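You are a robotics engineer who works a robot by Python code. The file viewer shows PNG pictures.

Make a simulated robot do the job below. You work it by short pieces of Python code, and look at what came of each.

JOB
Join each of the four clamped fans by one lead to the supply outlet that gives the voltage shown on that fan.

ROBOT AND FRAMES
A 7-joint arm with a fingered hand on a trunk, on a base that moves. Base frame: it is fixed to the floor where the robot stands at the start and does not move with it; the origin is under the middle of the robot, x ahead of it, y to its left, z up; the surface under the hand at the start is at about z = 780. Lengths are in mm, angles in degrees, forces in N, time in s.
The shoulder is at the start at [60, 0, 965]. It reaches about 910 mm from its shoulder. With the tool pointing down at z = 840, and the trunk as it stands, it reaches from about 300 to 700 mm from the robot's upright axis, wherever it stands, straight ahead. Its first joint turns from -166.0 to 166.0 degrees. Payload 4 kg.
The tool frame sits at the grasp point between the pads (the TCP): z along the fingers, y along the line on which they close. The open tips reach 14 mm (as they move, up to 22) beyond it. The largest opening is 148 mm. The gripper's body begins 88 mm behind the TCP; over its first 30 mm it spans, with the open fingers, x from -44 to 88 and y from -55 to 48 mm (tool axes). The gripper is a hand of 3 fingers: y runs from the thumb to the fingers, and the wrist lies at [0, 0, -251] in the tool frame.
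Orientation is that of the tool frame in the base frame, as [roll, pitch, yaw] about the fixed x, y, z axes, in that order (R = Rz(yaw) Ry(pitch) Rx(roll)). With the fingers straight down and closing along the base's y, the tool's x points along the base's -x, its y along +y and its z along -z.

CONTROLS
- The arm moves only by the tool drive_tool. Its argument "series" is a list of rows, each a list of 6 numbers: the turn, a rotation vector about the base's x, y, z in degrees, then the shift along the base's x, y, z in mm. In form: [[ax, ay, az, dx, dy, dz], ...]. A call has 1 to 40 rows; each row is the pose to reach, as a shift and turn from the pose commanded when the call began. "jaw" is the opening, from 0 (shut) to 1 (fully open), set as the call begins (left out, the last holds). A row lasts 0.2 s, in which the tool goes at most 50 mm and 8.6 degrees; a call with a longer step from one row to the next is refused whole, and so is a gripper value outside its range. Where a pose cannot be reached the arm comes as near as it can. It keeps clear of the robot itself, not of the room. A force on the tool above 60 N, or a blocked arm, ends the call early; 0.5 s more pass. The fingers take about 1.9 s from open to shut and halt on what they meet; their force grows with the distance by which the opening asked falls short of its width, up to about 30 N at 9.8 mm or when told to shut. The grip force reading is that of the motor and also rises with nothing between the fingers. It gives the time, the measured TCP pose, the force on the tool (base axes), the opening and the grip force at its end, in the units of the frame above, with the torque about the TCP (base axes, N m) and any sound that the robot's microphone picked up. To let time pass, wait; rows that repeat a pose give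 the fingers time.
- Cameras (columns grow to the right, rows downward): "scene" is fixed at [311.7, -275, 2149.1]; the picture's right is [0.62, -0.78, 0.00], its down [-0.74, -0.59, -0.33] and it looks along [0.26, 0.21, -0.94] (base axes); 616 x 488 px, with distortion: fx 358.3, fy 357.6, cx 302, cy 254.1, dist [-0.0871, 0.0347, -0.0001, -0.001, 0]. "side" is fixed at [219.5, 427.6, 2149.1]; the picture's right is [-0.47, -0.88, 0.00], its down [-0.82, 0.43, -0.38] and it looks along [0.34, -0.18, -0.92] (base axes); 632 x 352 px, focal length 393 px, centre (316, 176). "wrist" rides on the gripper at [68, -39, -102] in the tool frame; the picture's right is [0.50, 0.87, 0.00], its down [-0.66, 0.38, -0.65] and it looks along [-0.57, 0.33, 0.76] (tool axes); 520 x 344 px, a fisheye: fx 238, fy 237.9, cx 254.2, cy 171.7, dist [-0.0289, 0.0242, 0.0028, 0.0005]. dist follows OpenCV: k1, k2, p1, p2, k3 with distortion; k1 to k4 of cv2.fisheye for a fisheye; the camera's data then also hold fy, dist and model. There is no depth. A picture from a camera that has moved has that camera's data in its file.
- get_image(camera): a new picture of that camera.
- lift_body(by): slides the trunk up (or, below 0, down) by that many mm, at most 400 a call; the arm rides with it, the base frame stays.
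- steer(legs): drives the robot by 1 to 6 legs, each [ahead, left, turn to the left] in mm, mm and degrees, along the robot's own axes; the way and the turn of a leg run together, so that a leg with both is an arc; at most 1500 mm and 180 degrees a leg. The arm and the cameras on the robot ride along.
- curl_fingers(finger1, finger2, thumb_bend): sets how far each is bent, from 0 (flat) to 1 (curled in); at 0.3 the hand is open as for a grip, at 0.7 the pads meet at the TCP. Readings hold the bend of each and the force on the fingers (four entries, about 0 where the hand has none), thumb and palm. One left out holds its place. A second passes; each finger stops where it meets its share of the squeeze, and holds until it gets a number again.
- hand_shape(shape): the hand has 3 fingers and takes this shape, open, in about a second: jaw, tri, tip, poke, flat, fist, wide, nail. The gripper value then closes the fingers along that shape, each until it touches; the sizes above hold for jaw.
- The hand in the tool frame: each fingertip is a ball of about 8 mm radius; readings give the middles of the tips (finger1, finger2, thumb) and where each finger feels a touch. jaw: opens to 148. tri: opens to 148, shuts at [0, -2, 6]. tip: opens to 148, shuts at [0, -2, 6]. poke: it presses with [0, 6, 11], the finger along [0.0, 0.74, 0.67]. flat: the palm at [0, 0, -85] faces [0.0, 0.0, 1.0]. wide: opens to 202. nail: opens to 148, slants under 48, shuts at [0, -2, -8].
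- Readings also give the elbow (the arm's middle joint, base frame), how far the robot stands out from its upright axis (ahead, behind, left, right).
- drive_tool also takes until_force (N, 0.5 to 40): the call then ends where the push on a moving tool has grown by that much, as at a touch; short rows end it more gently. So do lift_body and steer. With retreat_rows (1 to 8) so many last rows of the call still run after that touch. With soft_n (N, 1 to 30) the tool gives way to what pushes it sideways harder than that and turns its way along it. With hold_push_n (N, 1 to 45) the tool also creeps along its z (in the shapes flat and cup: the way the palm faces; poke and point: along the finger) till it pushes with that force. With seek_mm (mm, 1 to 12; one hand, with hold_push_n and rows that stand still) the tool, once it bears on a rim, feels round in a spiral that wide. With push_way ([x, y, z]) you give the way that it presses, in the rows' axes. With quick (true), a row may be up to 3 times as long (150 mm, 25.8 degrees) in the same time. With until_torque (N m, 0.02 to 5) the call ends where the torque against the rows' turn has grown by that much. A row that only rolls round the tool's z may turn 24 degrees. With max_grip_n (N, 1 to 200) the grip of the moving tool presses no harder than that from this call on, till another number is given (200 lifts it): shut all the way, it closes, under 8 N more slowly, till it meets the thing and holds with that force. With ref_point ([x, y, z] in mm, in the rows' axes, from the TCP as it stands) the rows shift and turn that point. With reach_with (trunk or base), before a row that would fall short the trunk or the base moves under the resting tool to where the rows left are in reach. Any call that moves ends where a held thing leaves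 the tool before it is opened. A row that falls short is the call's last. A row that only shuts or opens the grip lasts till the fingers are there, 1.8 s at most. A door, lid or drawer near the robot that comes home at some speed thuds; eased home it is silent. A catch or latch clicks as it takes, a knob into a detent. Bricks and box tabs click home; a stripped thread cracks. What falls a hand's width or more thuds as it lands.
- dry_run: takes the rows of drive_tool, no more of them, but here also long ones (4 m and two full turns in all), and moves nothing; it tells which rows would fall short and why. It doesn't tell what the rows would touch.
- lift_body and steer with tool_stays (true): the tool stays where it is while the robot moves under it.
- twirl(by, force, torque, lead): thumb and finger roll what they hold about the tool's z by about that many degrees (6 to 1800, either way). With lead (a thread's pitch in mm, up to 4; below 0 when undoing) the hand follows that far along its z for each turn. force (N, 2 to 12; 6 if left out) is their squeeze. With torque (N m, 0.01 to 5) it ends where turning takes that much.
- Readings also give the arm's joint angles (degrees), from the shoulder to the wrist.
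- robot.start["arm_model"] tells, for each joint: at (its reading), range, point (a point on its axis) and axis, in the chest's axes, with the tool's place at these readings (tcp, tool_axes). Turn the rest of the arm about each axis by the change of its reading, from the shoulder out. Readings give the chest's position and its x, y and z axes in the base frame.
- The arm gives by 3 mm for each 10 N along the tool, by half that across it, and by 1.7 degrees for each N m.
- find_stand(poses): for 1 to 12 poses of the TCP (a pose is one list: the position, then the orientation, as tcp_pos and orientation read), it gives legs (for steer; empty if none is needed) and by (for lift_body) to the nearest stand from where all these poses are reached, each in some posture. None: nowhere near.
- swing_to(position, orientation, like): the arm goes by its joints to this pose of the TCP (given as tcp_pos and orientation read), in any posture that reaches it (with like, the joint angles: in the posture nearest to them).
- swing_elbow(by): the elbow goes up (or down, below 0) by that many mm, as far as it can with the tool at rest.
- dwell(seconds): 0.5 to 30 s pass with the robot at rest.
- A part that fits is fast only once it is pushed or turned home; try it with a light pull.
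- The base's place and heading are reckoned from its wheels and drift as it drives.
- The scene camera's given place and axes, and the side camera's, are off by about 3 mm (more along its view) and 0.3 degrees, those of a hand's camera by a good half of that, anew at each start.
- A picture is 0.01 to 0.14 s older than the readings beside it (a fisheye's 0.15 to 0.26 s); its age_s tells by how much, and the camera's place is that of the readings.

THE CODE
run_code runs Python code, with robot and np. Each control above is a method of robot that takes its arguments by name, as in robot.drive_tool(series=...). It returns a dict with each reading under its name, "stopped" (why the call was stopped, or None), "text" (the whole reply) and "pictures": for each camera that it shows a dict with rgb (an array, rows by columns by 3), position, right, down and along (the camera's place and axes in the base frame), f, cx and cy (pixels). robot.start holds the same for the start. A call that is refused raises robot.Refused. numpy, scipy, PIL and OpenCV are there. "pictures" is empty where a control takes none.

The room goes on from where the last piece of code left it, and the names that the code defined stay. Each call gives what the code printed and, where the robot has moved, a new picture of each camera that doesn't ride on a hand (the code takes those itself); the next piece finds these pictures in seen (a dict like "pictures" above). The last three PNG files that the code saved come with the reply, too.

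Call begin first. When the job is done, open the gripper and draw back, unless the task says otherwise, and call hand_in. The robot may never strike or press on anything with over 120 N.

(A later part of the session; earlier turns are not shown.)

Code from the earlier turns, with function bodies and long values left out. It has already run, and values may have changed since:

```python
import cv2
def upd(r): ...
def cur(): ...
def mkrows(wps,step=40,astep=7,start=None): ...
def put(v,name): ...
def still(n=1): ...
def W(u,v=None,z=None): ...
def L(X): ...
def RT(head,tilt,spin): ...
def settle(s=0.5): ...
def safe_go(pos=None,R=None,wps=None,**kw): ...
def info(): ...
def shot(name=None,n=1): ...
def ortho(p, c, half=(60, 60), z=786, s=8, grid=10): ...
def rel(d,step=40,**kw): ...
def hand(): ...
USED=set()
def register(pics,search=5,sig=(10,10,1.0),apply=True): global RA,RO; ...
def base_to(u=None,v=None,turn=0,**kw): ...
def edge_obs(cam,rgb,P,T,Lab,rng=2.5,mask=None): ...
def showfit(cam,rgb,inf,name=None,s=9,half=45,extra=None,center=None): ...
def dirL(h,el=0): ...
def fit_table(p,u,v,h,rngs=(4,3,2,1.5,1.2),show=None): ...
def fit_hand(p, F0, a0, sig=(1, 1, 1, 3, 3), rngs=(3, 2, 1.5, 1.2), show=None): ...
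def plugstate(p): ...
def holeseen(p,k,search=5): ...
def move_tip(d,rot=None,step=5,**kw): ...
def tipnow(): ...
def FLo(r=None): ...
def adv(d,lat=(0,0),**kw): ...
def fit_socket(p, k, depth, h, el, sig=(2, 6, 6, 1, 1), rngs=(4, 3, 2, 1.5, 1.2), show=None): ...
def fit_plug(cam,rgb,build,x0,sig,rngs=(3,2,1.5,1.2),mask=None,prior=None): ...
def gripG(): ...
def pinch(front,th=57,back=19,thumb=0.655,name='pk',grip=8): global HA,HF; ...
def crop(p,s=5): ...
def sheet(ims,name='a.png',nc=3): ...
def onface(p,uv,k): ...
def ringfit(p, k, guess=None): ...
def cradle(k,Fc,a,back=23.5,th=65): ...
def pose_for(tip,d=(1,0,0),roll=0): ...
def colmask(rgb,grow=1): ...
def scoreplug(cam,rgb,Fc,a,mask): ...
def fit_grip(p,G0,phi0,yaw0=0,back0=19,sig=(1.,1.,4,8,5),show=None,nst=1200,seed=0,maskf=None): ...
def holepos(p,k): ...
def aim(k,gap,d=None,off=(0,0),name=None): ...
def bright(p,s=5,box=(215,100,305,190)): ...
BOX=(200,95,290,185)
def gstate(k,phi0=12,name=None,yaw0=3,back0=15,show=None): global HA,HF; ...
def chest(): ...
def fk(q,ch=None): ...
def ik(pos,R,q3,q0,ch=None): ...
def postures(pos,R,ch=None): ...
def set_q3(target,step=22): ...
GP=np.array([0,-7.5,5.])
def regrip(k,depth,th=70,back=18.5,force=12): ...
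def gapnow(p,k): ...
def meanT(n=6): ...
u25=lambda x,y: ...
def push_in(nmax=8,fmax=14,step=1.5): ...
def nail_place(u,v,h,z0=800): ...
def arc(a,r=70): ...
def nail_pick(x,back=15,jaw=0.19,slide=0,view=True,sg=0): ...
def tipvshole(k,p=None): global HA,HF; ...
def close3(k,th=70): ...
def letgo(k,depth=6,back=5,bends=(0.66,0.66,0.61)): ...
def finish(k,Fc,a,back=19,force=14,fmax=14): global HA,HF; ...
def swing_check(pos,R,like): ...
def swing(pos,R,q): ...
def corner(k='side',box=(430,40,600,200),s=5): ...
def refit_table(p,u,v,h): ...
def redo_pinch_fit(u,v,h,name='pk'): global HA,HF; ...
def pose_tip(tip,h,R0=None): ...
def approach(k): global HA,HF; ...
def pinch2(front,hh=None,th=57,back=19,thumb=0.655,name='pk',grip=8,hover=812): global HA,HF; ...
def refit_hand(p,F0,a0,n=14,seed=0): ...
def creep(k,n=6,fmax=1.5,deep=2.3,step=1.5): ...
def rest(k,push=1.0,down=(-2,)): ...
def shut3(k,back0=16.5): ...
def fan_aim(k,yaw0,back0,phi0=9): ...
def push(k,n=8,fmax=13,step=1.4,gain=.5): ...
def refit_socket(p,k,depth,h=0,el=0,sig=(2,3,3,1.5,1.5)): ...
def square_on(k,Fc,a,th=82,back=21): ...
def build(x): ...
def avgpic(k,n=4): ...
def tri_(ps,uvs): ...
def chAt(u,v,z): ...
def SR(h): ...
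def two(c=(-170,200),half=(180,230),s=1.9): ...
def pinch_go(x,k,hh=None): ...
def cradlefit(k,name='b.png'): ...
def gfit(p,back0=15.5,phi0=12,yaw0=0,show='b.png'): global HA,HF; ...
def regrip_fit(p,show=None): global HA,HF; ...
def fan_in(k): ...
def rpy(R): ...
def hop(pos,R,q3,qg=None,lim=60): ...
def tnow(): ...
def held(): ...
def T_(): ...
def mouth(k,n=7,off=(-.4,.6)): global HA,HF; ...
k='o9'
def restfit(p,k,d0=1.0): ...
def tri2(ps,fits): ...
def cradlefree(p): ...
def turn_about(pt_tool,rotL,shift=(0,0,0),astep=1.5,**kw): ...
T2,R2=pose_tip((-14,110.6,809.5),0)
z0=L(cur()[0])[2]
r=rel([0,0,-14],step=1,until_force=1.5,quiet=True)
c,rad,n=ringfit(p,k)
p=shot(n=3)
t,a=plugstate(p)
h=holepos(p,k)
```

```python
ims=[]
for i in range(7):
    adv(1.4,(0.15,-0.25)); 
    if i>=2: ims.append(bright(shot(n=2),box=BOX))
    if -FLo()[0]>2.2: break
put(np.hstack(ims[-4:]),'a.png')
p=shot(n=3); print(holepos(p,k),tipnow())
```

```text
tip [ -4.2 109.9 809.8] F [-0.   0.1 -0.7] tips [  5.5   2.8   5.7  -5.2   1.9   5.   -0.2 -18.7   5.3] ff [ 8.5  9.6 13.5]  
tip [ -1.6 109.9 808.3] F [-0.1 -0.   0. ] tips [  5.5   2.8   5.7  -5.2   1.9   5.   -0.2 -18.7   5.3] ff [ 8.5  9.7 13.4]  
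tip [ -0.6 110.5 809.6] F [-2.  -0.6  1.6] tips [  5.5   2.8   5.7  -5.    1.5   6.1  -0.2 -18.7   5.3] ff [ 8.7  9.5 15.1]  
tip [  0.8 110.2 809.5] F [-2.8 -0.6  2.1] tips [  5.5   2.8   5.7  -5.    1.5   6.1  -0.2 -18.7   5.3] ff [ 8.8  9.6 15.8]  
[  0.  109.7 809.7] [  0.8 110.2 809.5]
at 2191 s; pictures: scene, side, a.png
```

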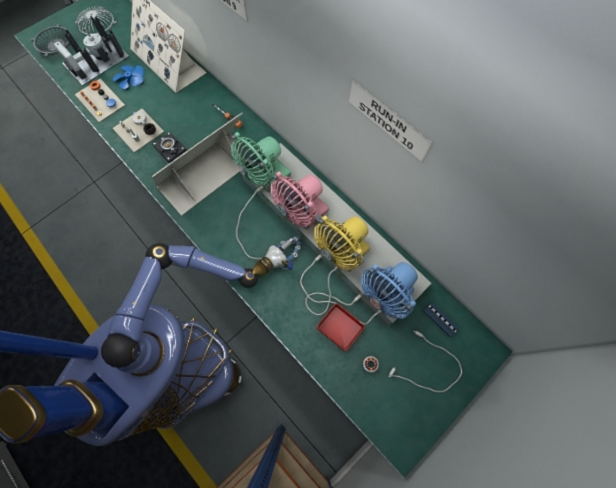

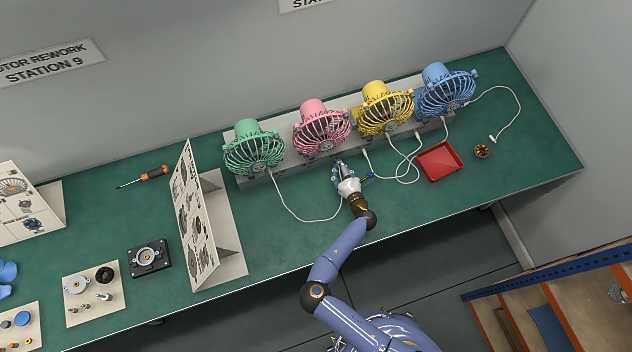

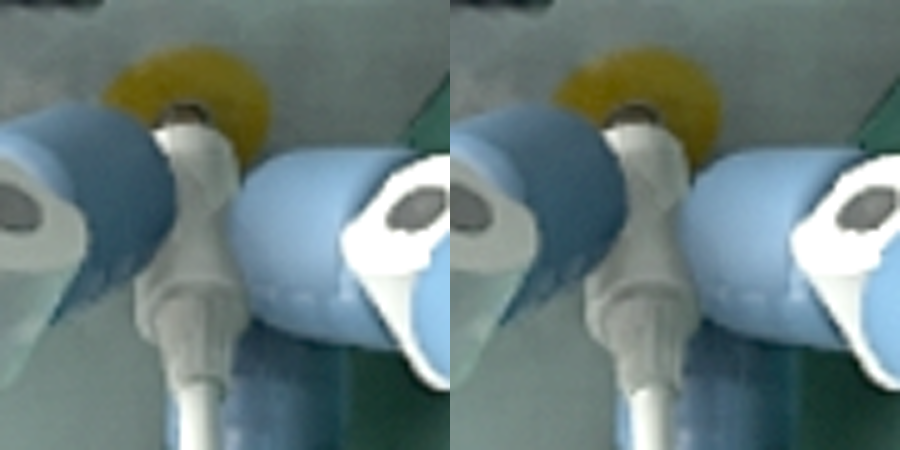

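```python
sn=push(k,n=5,fmax=9,step=1.2,gain=.45); hand(); put(bright(shot(n=2),box=BOX),'a.png')
```

```text
tip [  0.8 111.2 808.8] F [-4.  -0.5  1.4] tips [  5.5   2.8   5.7  -5.7   3.3   6.3  -0.2 -18.7   5.3] ff [ 9.3 10.  15.4]  
tip [ -0.5 110.5 810. ] F [-4.4 -0.4  1. ] tips [  5.5   2.8   5.7  -5.7   3.3   6.3  -0.2 -18.7   5.3] ff [ 9.4 10.1 15.1]  
tip [  1.2 108.9 810. ] F [-7.5 -0.6  0.9] tips [  5.5   2.8   5.7  -5.3   3.6   5.1  -0.2 -18.7   5.3] ff [ 9.8 10.9 15.3]  
tip [  3.  107.5 809.8] F [-8.8  0.3  0.3] tips [  5.5   2.8   5.7  -5.3   3.6   5.1  -0.2 -18.7   5.3] ff [10.  11.8 15.7]  
tip [  3.4 107.5 809.8] F [-10.8   0.2   0.4] tips [  5.5   2.8   5.7  -5.3   3.6   5.1  -0.2 -18.7   5.3] ff [10.4 12.2 15.9]  
no snap [-24.6 102.1 802.1 -25.6 112.9 801.5 -19.9 108.  823.1] [[1.8, -2.3, 5.0], [-3.3, -0.8, 4.6], [-0.1, -14.0, 6.2]]
tips [[5.5, 2.8, 5.7], [-5.3, 3.6, 5.1], [-0.2, -18.7, 5.3]] bend [0.71, 0.71, 0.63] ff [10.4, 12.2, 0.0, 0.0, 15.9, 0.0] gf 11.8 F [-10.8, 2.0, 1.1] touch [[1.8, -2.3, 5.0], [-3.3, -0.8, 4.6], [-0.1, -14.0, 6.2]]
at 2195 s; pictures: scene, side, a.png
```

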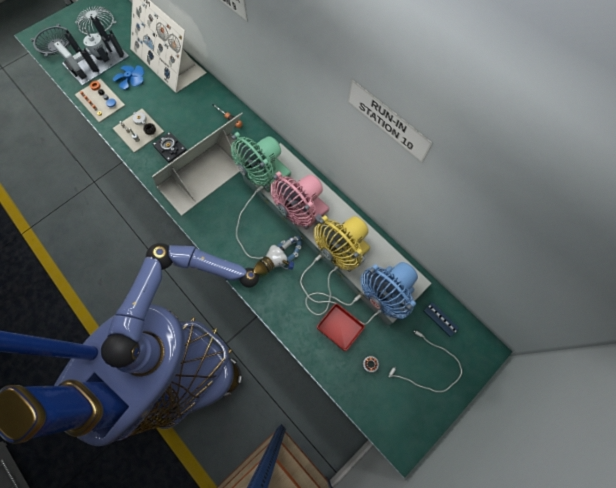

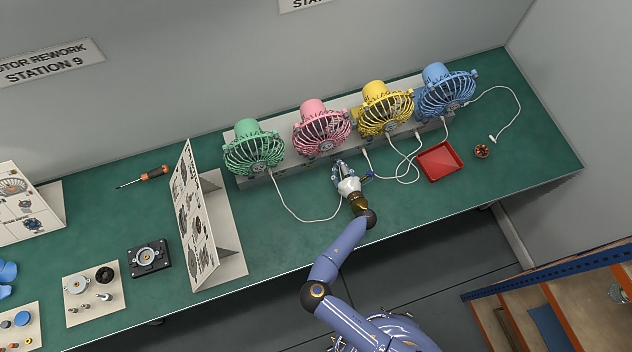

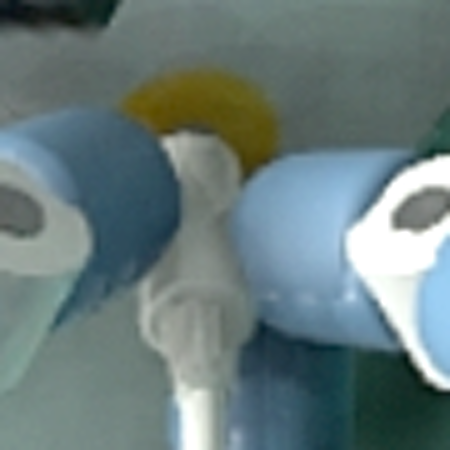

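```python
p=shot(n=3)
HF,HA,inf=fit_grip(p,gripG()+[-.5,.5,0],6,yaw0=-3,back0=16,sig=(1,1,1.5,5,5),show='b.png'); t,a=plugstate(p); h=holepos(p,k); print(t,a*100,h,FLo(),L(p['tcp']+p['Rt']@gripG()))
```

```text
grip fit dx,dup,back,phi,yaw [-1.2, 0.6, 15.1, 5.1, -1.5] 37 0.22 score 138
hole not seen
[  1.  110.8 807.8] [ 98.7   4.2 -15.3] [  0.  110.6 808.5] [-10.8   0.2   0.4] [-23.2 108.1 811.4]
at 2195 s; pictures: b.png
```

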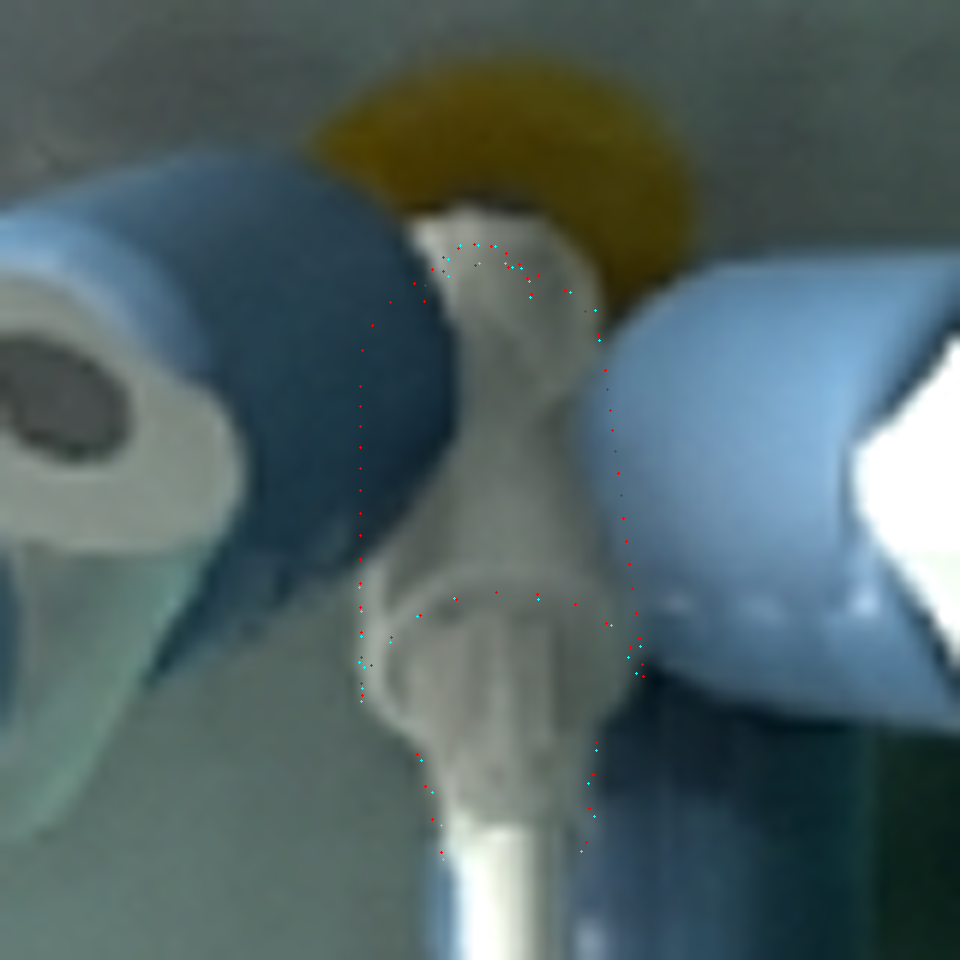

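```python
for i in range(2):
    r=adv(0.3,(1.0,-1.0))
    if 'snap' in r['text']: break
print(L(cur()[0]+cur()[1]@gripG()))
if 'snap' not in r['text']:
    for i in range(4):
        if -FLo()[0]>13: break
        r=adv(1.2,(0,0))
        if 'snap' in r['text']: break
print(L(cur()[0]+cur()[1]@gripG())); hand(); put(bright(shot(n=2),box=BOX),'a.png')
```

```text
tip [  1.2 112.7 807.5] F [-10.5  -0.1   1.4] tips [  5.5   2.8   5.7  -5.3   3.6   5.1  -0.2 -18.7   5.3] ff [10.1 12.1 16.9]  
tip [  0.9 113.2 807.3] F [-9.9 -0.8  2.8] tips [  5.5   2.8   5.7  -5.3   3.6   5.1  -0.2 -18.7   5.3] ff [ 9.7 11.4 18.1]  
[-23.3 110.5 810.9]
tip [  1.2 112.2 806.5] F [-11.8  -0.6   1.4] tips [  5.5   2.8   5.7  -5.3   3.6   5.1  -0.2 -18.7   5.3] ff [10.2 12.1 17.3]  
tip [  4.6 111.7 807.6] F [-10.6  -0.9   0.3] tips [  5.5   2.8   5.7  -5.3   3.6   5.1  -0.2 -18.7   5.3] ff [10.2 12.2 16.5]  
tip [  5.5 111.8 807.3] F [-10.3  -0.9   0.2] tips [  5.5   2.8   5.7  -5.3   3.6   5.1  -0.2 -18.7   5.3] ff [10.2 12.  16.4]  ['heard: snap']
[-18.7 109.2 811. ]
tips [[5.5, 2.8, 5.7], [-5.3, 3.6, 5.1], [-0.2, -18.7, 5.3]] bend [0.71, 0.71, 0.63] ff [10.2, 12.0, 0.1, 0.0, 16.4, 0.0] gf 11.7 F [-11.4, 0.9, 0.1] touch [[2.1, -1.1, 4.5], [-2.0, -0.1, 5.1], [-0.5, -13.8, 5.4]]
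at 2200 s; pictures: scene, side, a.png
```

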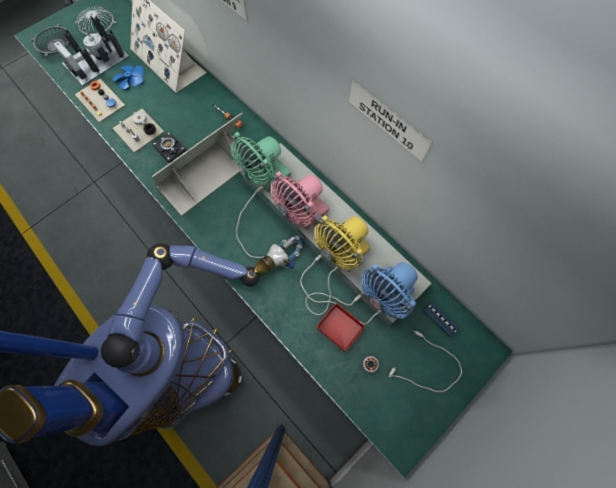

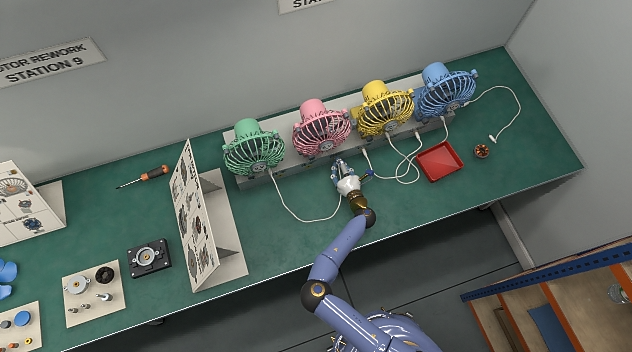

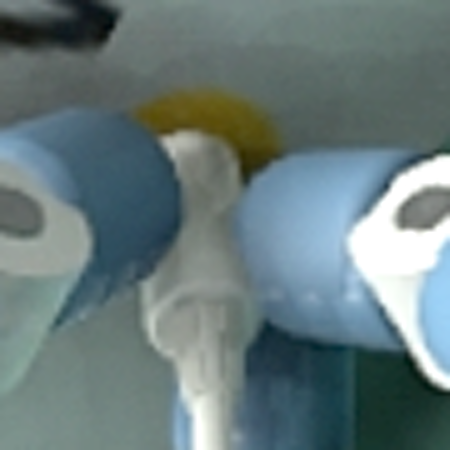

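```python
for i in range(3):
    adv(1.2,(-.2,0))
    if -FLo()[0]>13.5: break
Fc,a,x=letgo(k,9,back=8,bends=(0.678,0.678,0.61)); print(FLo())
```

```text
tip [  5.8 111.7 807.2] F [-12.8  -0.9  -0.5] tips [  5.5   2.8   5.7  -5.3   3.6   5.1   0.6 -17.9   4.4] ff [10.5 12.4 16.3]  
tip [  6.9 111.  806.9] F [-14.   -1.    0.6] tips [  5.5   2.8   5.7  -5.3   3.6   5.1   0.3 -18.    3.6] ff [10.3 12.5 17.6]  
tip [  6.5 111.1 806.9] F [-8.5 -1.4  0.6] tips [  5.5   2.8   5.7  -5.3   3.6   5.1   0.3 -18.    3.6] ff [ 9.8 12.2 16.7]  
tip [  5.2 112.3 806.5] F [-3.5 -1.1  0.3] tips [  5.5   2.8   5.7  -5.3   3.6   5.1  -0.5 -19.3   5.4] ff [ 8.1 11.1 14.7]  
tip [  4.8 112.1 806.3] F [-1.2 -0.3  0.1] tips [  5.5   2.8   5.7  -5.4   2.9   6.   -0.5 -19.3   5.4] ff [ 7.6 10.7 14.6]  
tips [[12.4, 6.2, 6.3], [-12.3, 5.5, 6.3], [-0.5, -23.6, 5.6]] bend [0.67, 0.67, 0.61] ff [0.0, 0.0, 0.0, 0.0, 0.1, 0.0] gf 0.1 F [-0.8, -0.3, 0.5] touch None
socket fit depth,head,elev,dv,dz [9.1, -1.4, -1.9, -1.3, 0.9] 54 0.25
[ 0.  -0.1  0.2]
at 2207 s; pictures: scene, side, a.png
```

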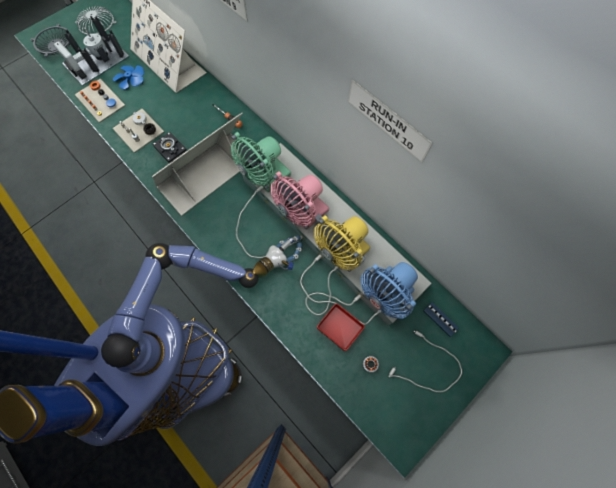

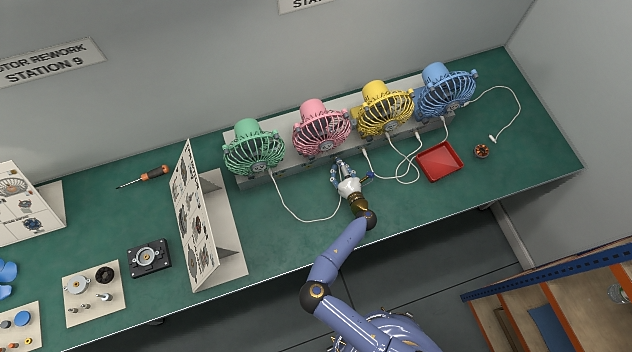

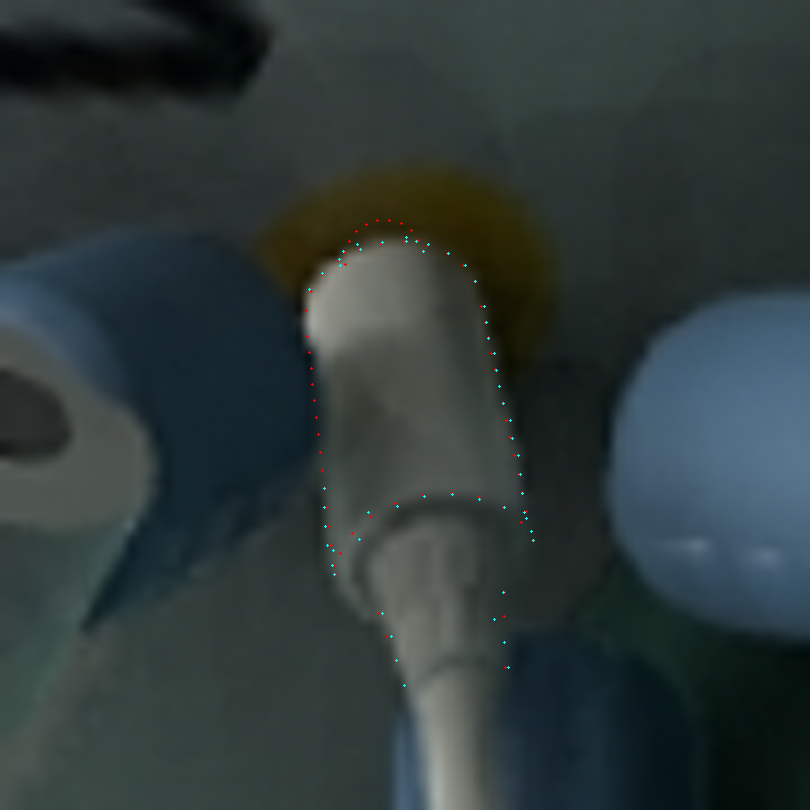

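```python
USED.add('o9')
rel([-10,0,2],step=3,quiet=True); turn_about(GP,[0,10,0],astep=2.5,until_force=3); settle()
upd(robot.curl_fingers(finger1=0.57,finger2=0.57,thumb_bend=0.60)); hand()
rel([-40,0,4],step=8,until_force=4,quiet=True); rel([-15,0,50],step=10,quiet=True); settle(); info(); hand()
p=shot(n=2); put(cv2.resize(p['rgb'],(1040,688)),'a.png')
```

```text
tips [[23.4, 13.8, 5.3], [-22.4, 14.1, 4.8], [-0.5, -27.0, 6.9]] bend [0.59, 0.6, 0.6] ff [0.1, 0.0, 0.1, 0.0, 0.0, 0.0] gf 0.0 F [-0.1, -0.7, 0.7] touch None
L tcp [-100.1  110.3  862.1] elbow [-487.2  378.9 1040.4] wrist [-329.9  106.2  963. ] q [-37.4, 81.8, -78.3, 114.7, -22.6, -64.4, -94.6] base [-37.5, 225.1, 0.7]
tips [[28.7, 17.6, 6.2], [-29.2, 16.6, 5.9], [-0.5, -27.0, 6.9]] bend [0.56, 0.56, 0.6] ff [0.0, 0.0, 0.0, 0.0, 0.0, 0.1] gf 0.1 F [-0.1, 0.0, -0.3] touch None
at 2215 s; pictures: scene, side, a.png
```

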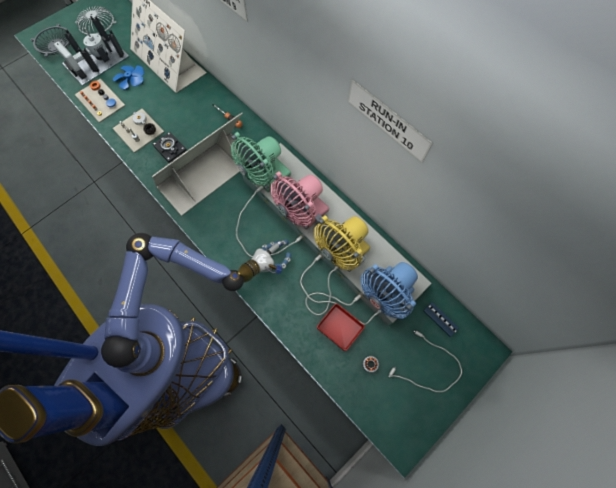

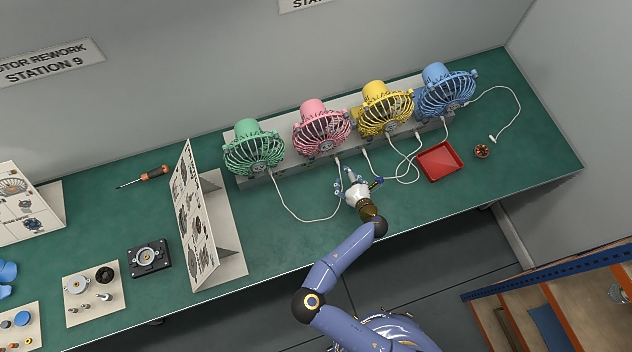

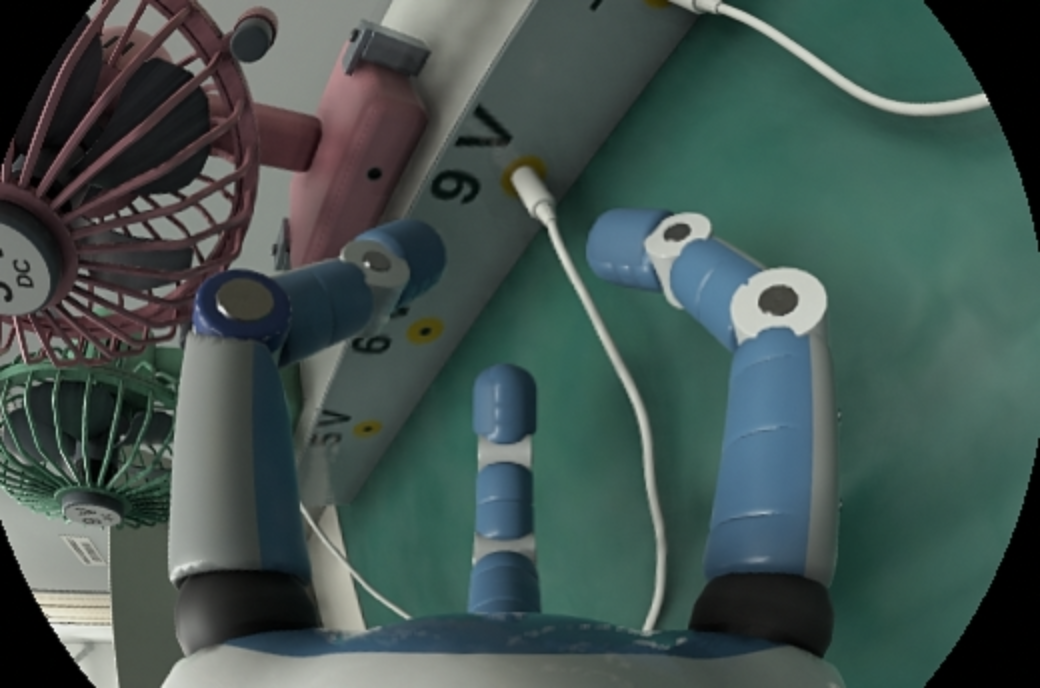

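```python
safe_go(wps=[(W(-170,110,920),RT(0,55,-90)),(W(-240,110,1050),RT(0,45,-90))],step=25,astep=5,quiet=True); info()
r=upd(robot.lift_body(by=150)); info(); print(r['trunk travel left (down, up)'],r['stands out'])
put(two((-150,230),(200,280),1.6),'a.png'); put(two((-80,-500),(220,260),1.7),'b.png')
```

```text
L tcp [-240.3  107.5 1049.5] elbow [-578.5  390.  1186.5] wrist [-417.8  107.7 1227. ] q [-51.6, 58.6, -114.0, 118.6, -87.1, -75.2, -70.1] base [-37.5, 225.1, 0.7]
L tcp [-239.6  108.9 1197.4] elbow [-579.2  389.  1334.7] wrist [-417.1  109.1 1374.9] q [-51.6, 58.6, -114.0, 118.4, -87.1, -75.3, -70.0] base [-37.5, 225.1, 0.7]
[-584.0, 6.0] [580.0, 345.0, 310.0, 296.0]
at 2220 s; pictures: scene, side, a.png, b.png
```

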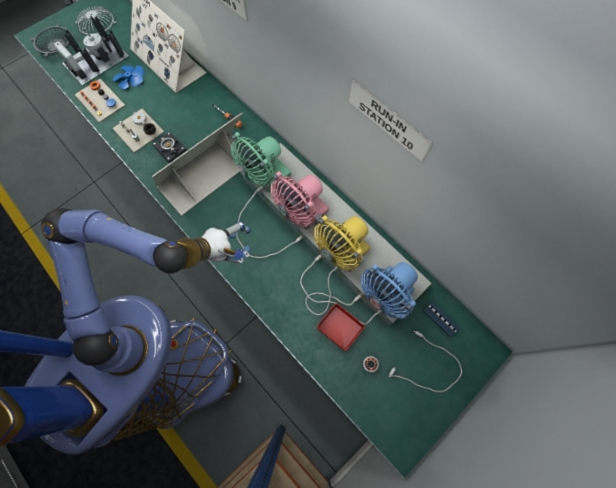

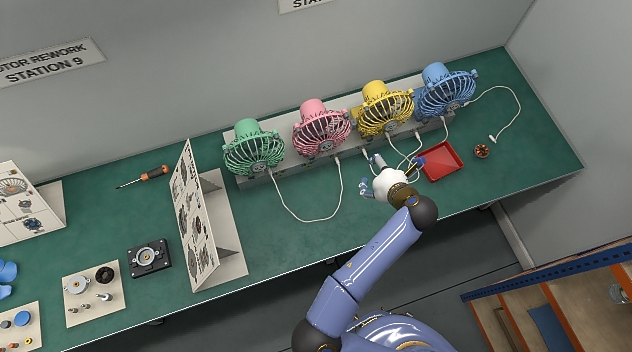

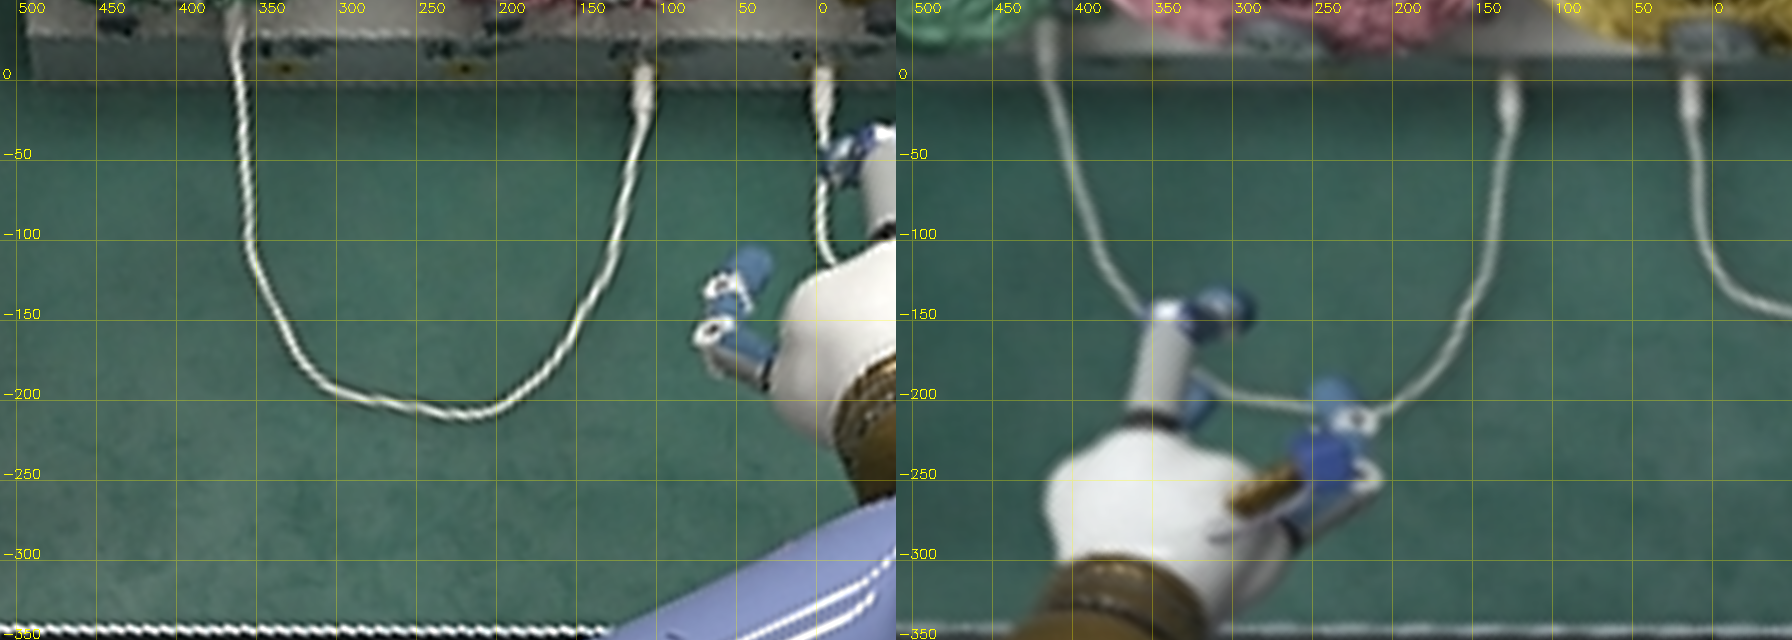

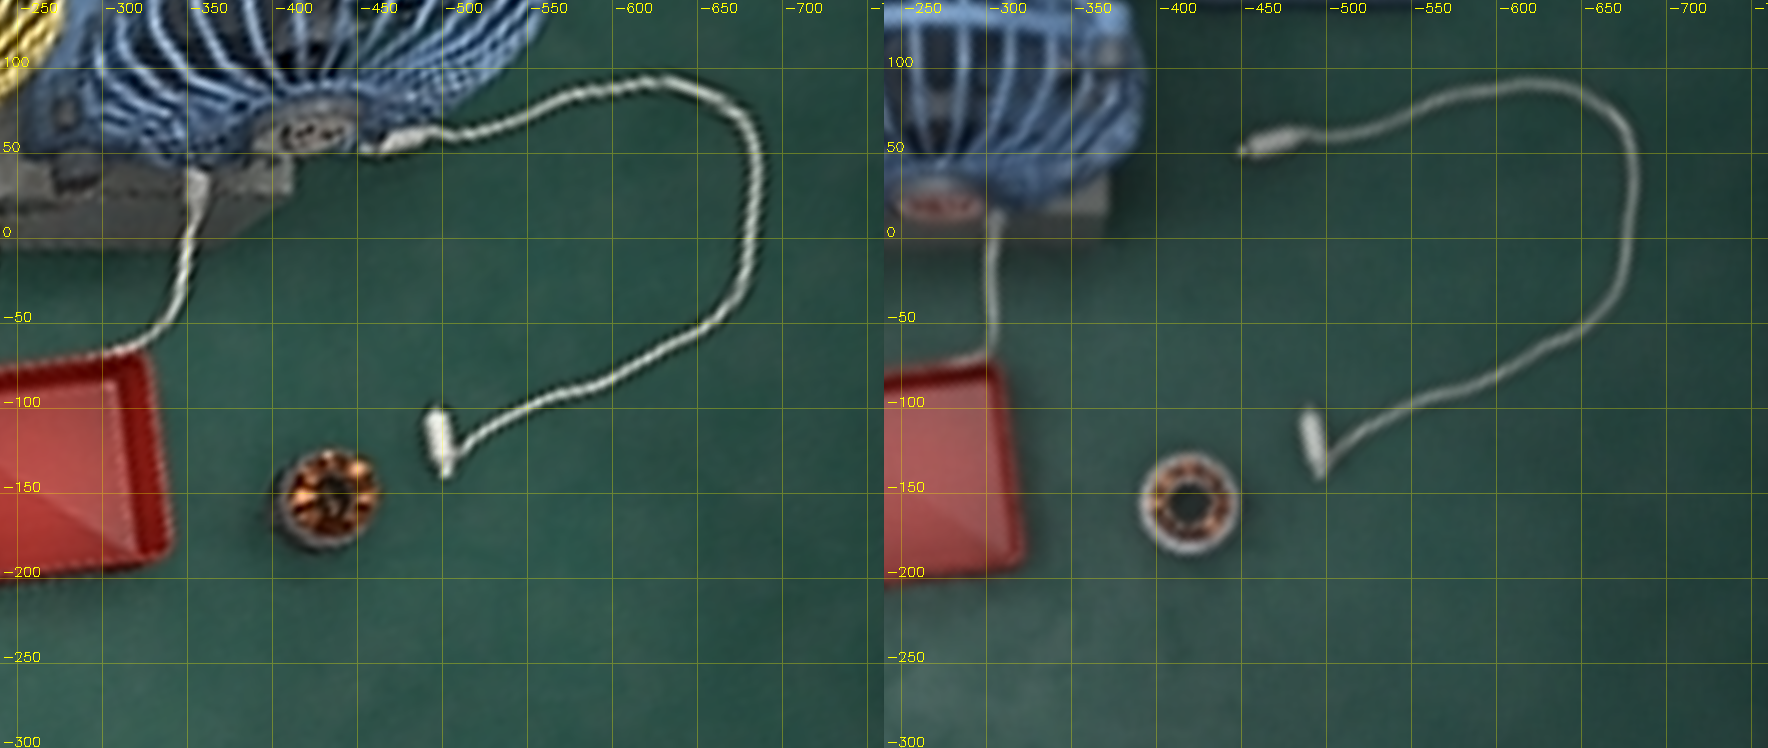

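```python
safe_go(wps=[(W(-300,110,1180),RT(0,20,-45)),(W(-330,60,1170),RT(0,0,0))],step=25,astep=6,quiet=True); info()
upd(robot.hand_shape(shape='nail')); upd(robot.drive_tool(series=still(6),jaw=0.19,max_grip_n=8)); hand()
r=base_to(-700,-88,until_force=15); info(); print(r['stands out'])
```

```text
L tcp [-331.8   59.8 1172.8] elbow [-513.1  317.2 1345.8] wrist [-331.4   59.4 1423.8] q [-32.2, 56.7, -105.6, 94.0, -125.0, -100.9, 29.7] base [-37.5, 225.1, 0.7]
tips [[19.1, 11.7, -8.3], [-18.5, 10.8, -8.0], [0.0, -22.1, -8.8]] bend [0.67, 0.68, 0.56] ff [0.0, 0.0, 0.1, 0.1, 0.1, 0.0] gf 0.1 F [-0.3, 0.2, 0.5] touch None
t 2234.6 pos [470.3, -196.4, 1172.1] ori [179.9, 0.0, 170.5] F [-0.2, -0.4, 0.2] w 28.9 gf 0.0 stop: None
base L [-702.9  -89.9    0. ] 0.2
L tcp [-233.8 -187.  1172.1] elbow [-410.9   72.1 1341. ] wrist [-233.8 -187.4 1423.1] q [-32.3, 56.7, -105.6, 94.1, -125.0, -100.8, 29.6] base [21.1, -30.0, 0.2]
[520.0, 349.0, 325.0, 322.0]
at 2235 s; pictures: scene, side
```

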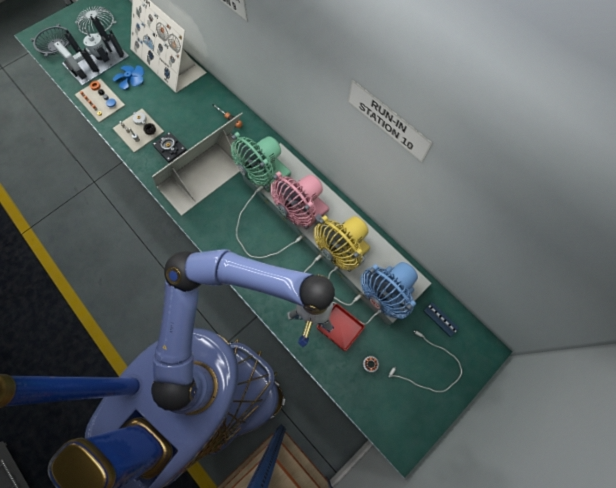

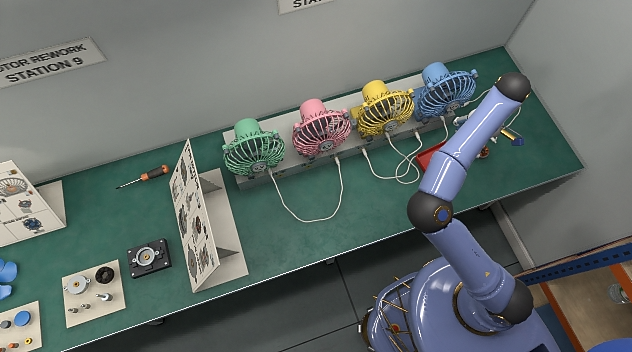

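```python
r=base_to(-620,-80,until_force=15); info(); print(r['stands out'])
d=robot.dry_run(series=mkrows([(W(-190,-440,1100),RT(10,0,0)),(W(-120,-494,900),RT(10,0,0)),(W(-115,-494,785),RT(10,0,0))],40,7)); print(d['text'])
```

```text
t 2236.9 pos [558.1, -198.1, 1172.7] ori [179.9, -0.1, 170.5] F [-1.0, 0.5, -1.0] w 28.9 gf 0.1 stop: None
base L [-618.1  -79.7    0. ] 0.3
L tcp [-146.8 -175.5 1172.7] elbow [-325.5   88.4 1344.7] wrist [-146.3 -175.9 1423.7] q [-32.3, 56.7, -105.6, 94.1, -125.0, -100.8, 29.6] base [106.5, -32.6, 0.3]
[521.0, 349.0, 325.0, 323.0]
every row is in reach
fingertips at the last pose, as now bent (base frame): [[522.0, -508.0, 793.0], [560.0, -507.0, 793.0], [542.0, -540.0, 793.0]]
at 2237 s; pictures: scene, side
```

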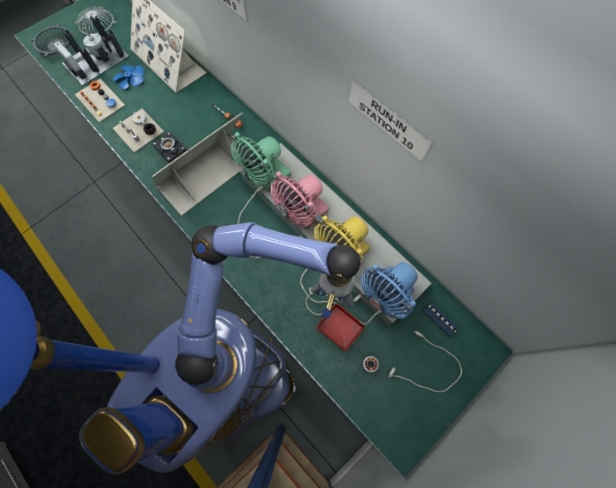

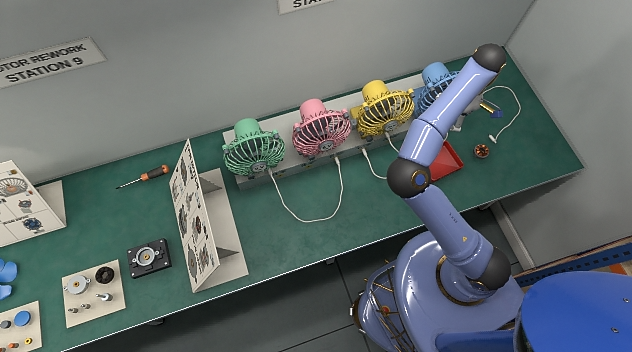

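```python
safe_go(wps=[(W(-200,-300,1170),RT(5,0,0)),(W(-190,-460,1080),RT(10,0,0)),(W(-125,-494,900),RT(10,0,0)),(W(-122,-494,860),RT(10,0,0))],step=30,astep=6,quiet=True); settle(); info()
p=shot(n=2); put(np.hstack([ortho(p,(-115,-490),(60,60),z=786,s=5),cv2.resize(p['rgb'],(907,600))]),'a.png')
```

```text
L tcp [-120.2 -493.4  859. ] elbow [-243.6 -200.6 1181.9] wrist [-121.5 -493.6 1110. ] q [26.0, 82.2, -67.9, 60.3, -107.9, -75.1, 6.4] base [106.3, -32.6, 0.3]
at 2242 s; pictures: scene, side, a.png
```

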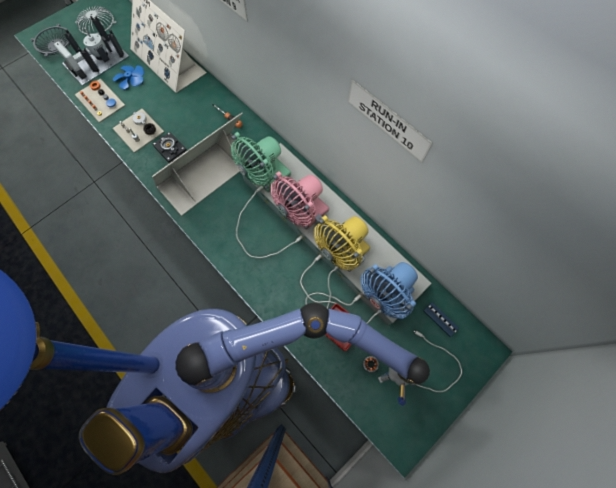

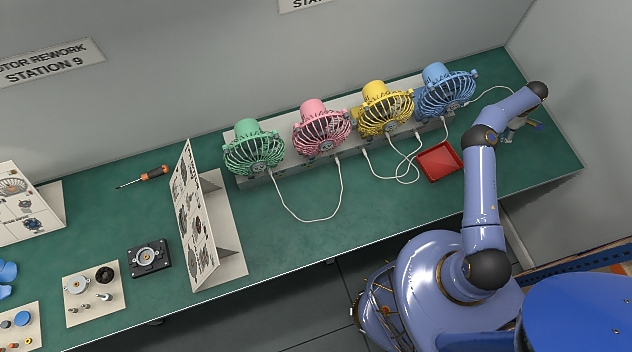

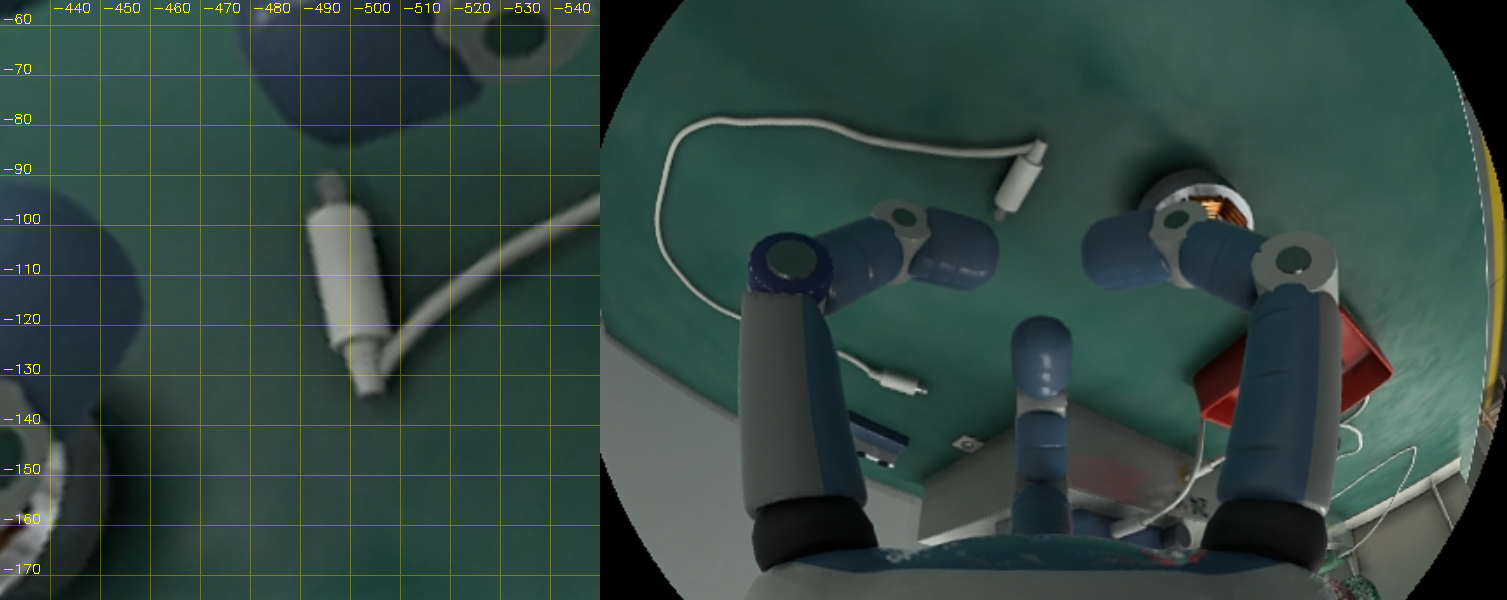

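```python
x,inf=refit_table(p,-97,-497,10)
nail_pick(x,back=13,slide=12)
```

```text
refit [ -99.  -497.6   11.2] 67 0.17
table fit: front [-99.7, -498.8, 11.3] 62 0.2
down True [-101.1 -494.   780. ]
tips [[14.0, 8.3, -9.5], [-10.2, 7.2, -9.5], [0.8, -16.8, -7.8]] bend [0.72, 0.73, 0.59] ff [4.4, 2.1, 0.0, 0.0, 6.9, 0.0] gf 5.1 F [0.3, -0.7, 2.7] touch [[10.0, 3.9, -7.9], [-9.0, 1.1, -7.6], [-0.5, -11.0, -4.7]]
tips [[11.9, 8.1, -9.0], [-10.2, 7.2, -9.5], [0.8, -16.8, -7.8]] bend [0.72, 0.73, 0.59] ff [3.7, 1.7, 0.0, 0.0, 4.2, 0.1] gf 5.6 F [-0.3, 0.1, -0.2] touch [[9.0, 3.1, -7.8], [-8.9, 0.0, -7.5], [-0.8, -9.9, -6.5]]
at 2257 s; pictures: scene, side, a.png
```

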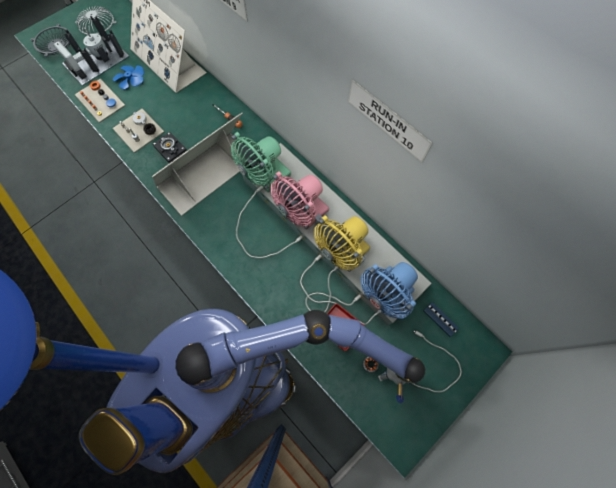

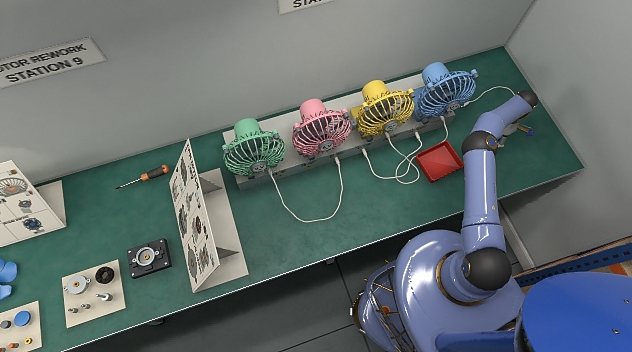

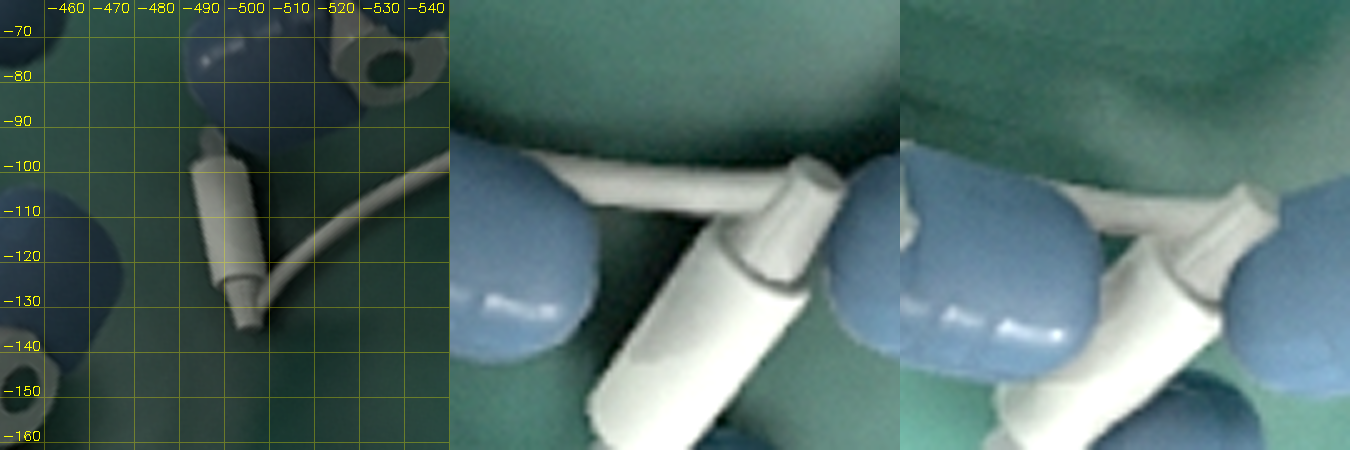

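```python
upd(robot.drive_tool(series=still(3),jaw=0,max_grip_n=7)); hand()
r=safe_go(wps=[(W(-112,-505,870),RT(8,0,0)),(W(-105,-530,1000),RT(0,12,0)),(W(-85,-545,1180),RT(-15,35,0))],step=14,astep=4,quiet=True); print(r['stopped']); settle(); hand(); info()
p=shot(n=1); put(cv2.resize(p['rgb'],(907,600)),'a.png')
```

```text
tips [[11.5, 8.5, -8.5], [-9.1, 6.7, -9.6], [0.8, -16.8, -7.8]] bend [0.72, 0.74, 0.59] ff [5.2, 2.9, 0.0, 0.0, 5.7, 0.1] gf 6.7 F [-0.6, -0.2, 0.3] touch [[7.7, 3.2, -7.7], [-6.9, 0.5, -6.3], [-0.6, -9.7, -6.3]]
None
tips [[11.5, 8.5, -8.5], [-8.5, 6.2, -10.8], [-0.3, -14.7, -8.7]] bend [0.72, 0.74, 0.59] ff [5.5, 4.5, 0.0, 0.1, 8.3, 0.0] gf 6.8 F [0.3, 0.7, -0.5] touch [[8.3, 3.3, -7.8], [-7.2, 0.3, -6.3], [-1.5, -10.2, -6.8]]
L tcp [ -84.5 -546.3 1179.4] elbow [-311.1 -198.  1342.8] wrist [-223.8 -509.9 1385. ] q [29.0, 52.9, -73.1, 63.9, -98.2, -78.7, 23.2] base [106.3, -32.6, 0.3]
at 2265 s; pictures: scene, side, a.png
```

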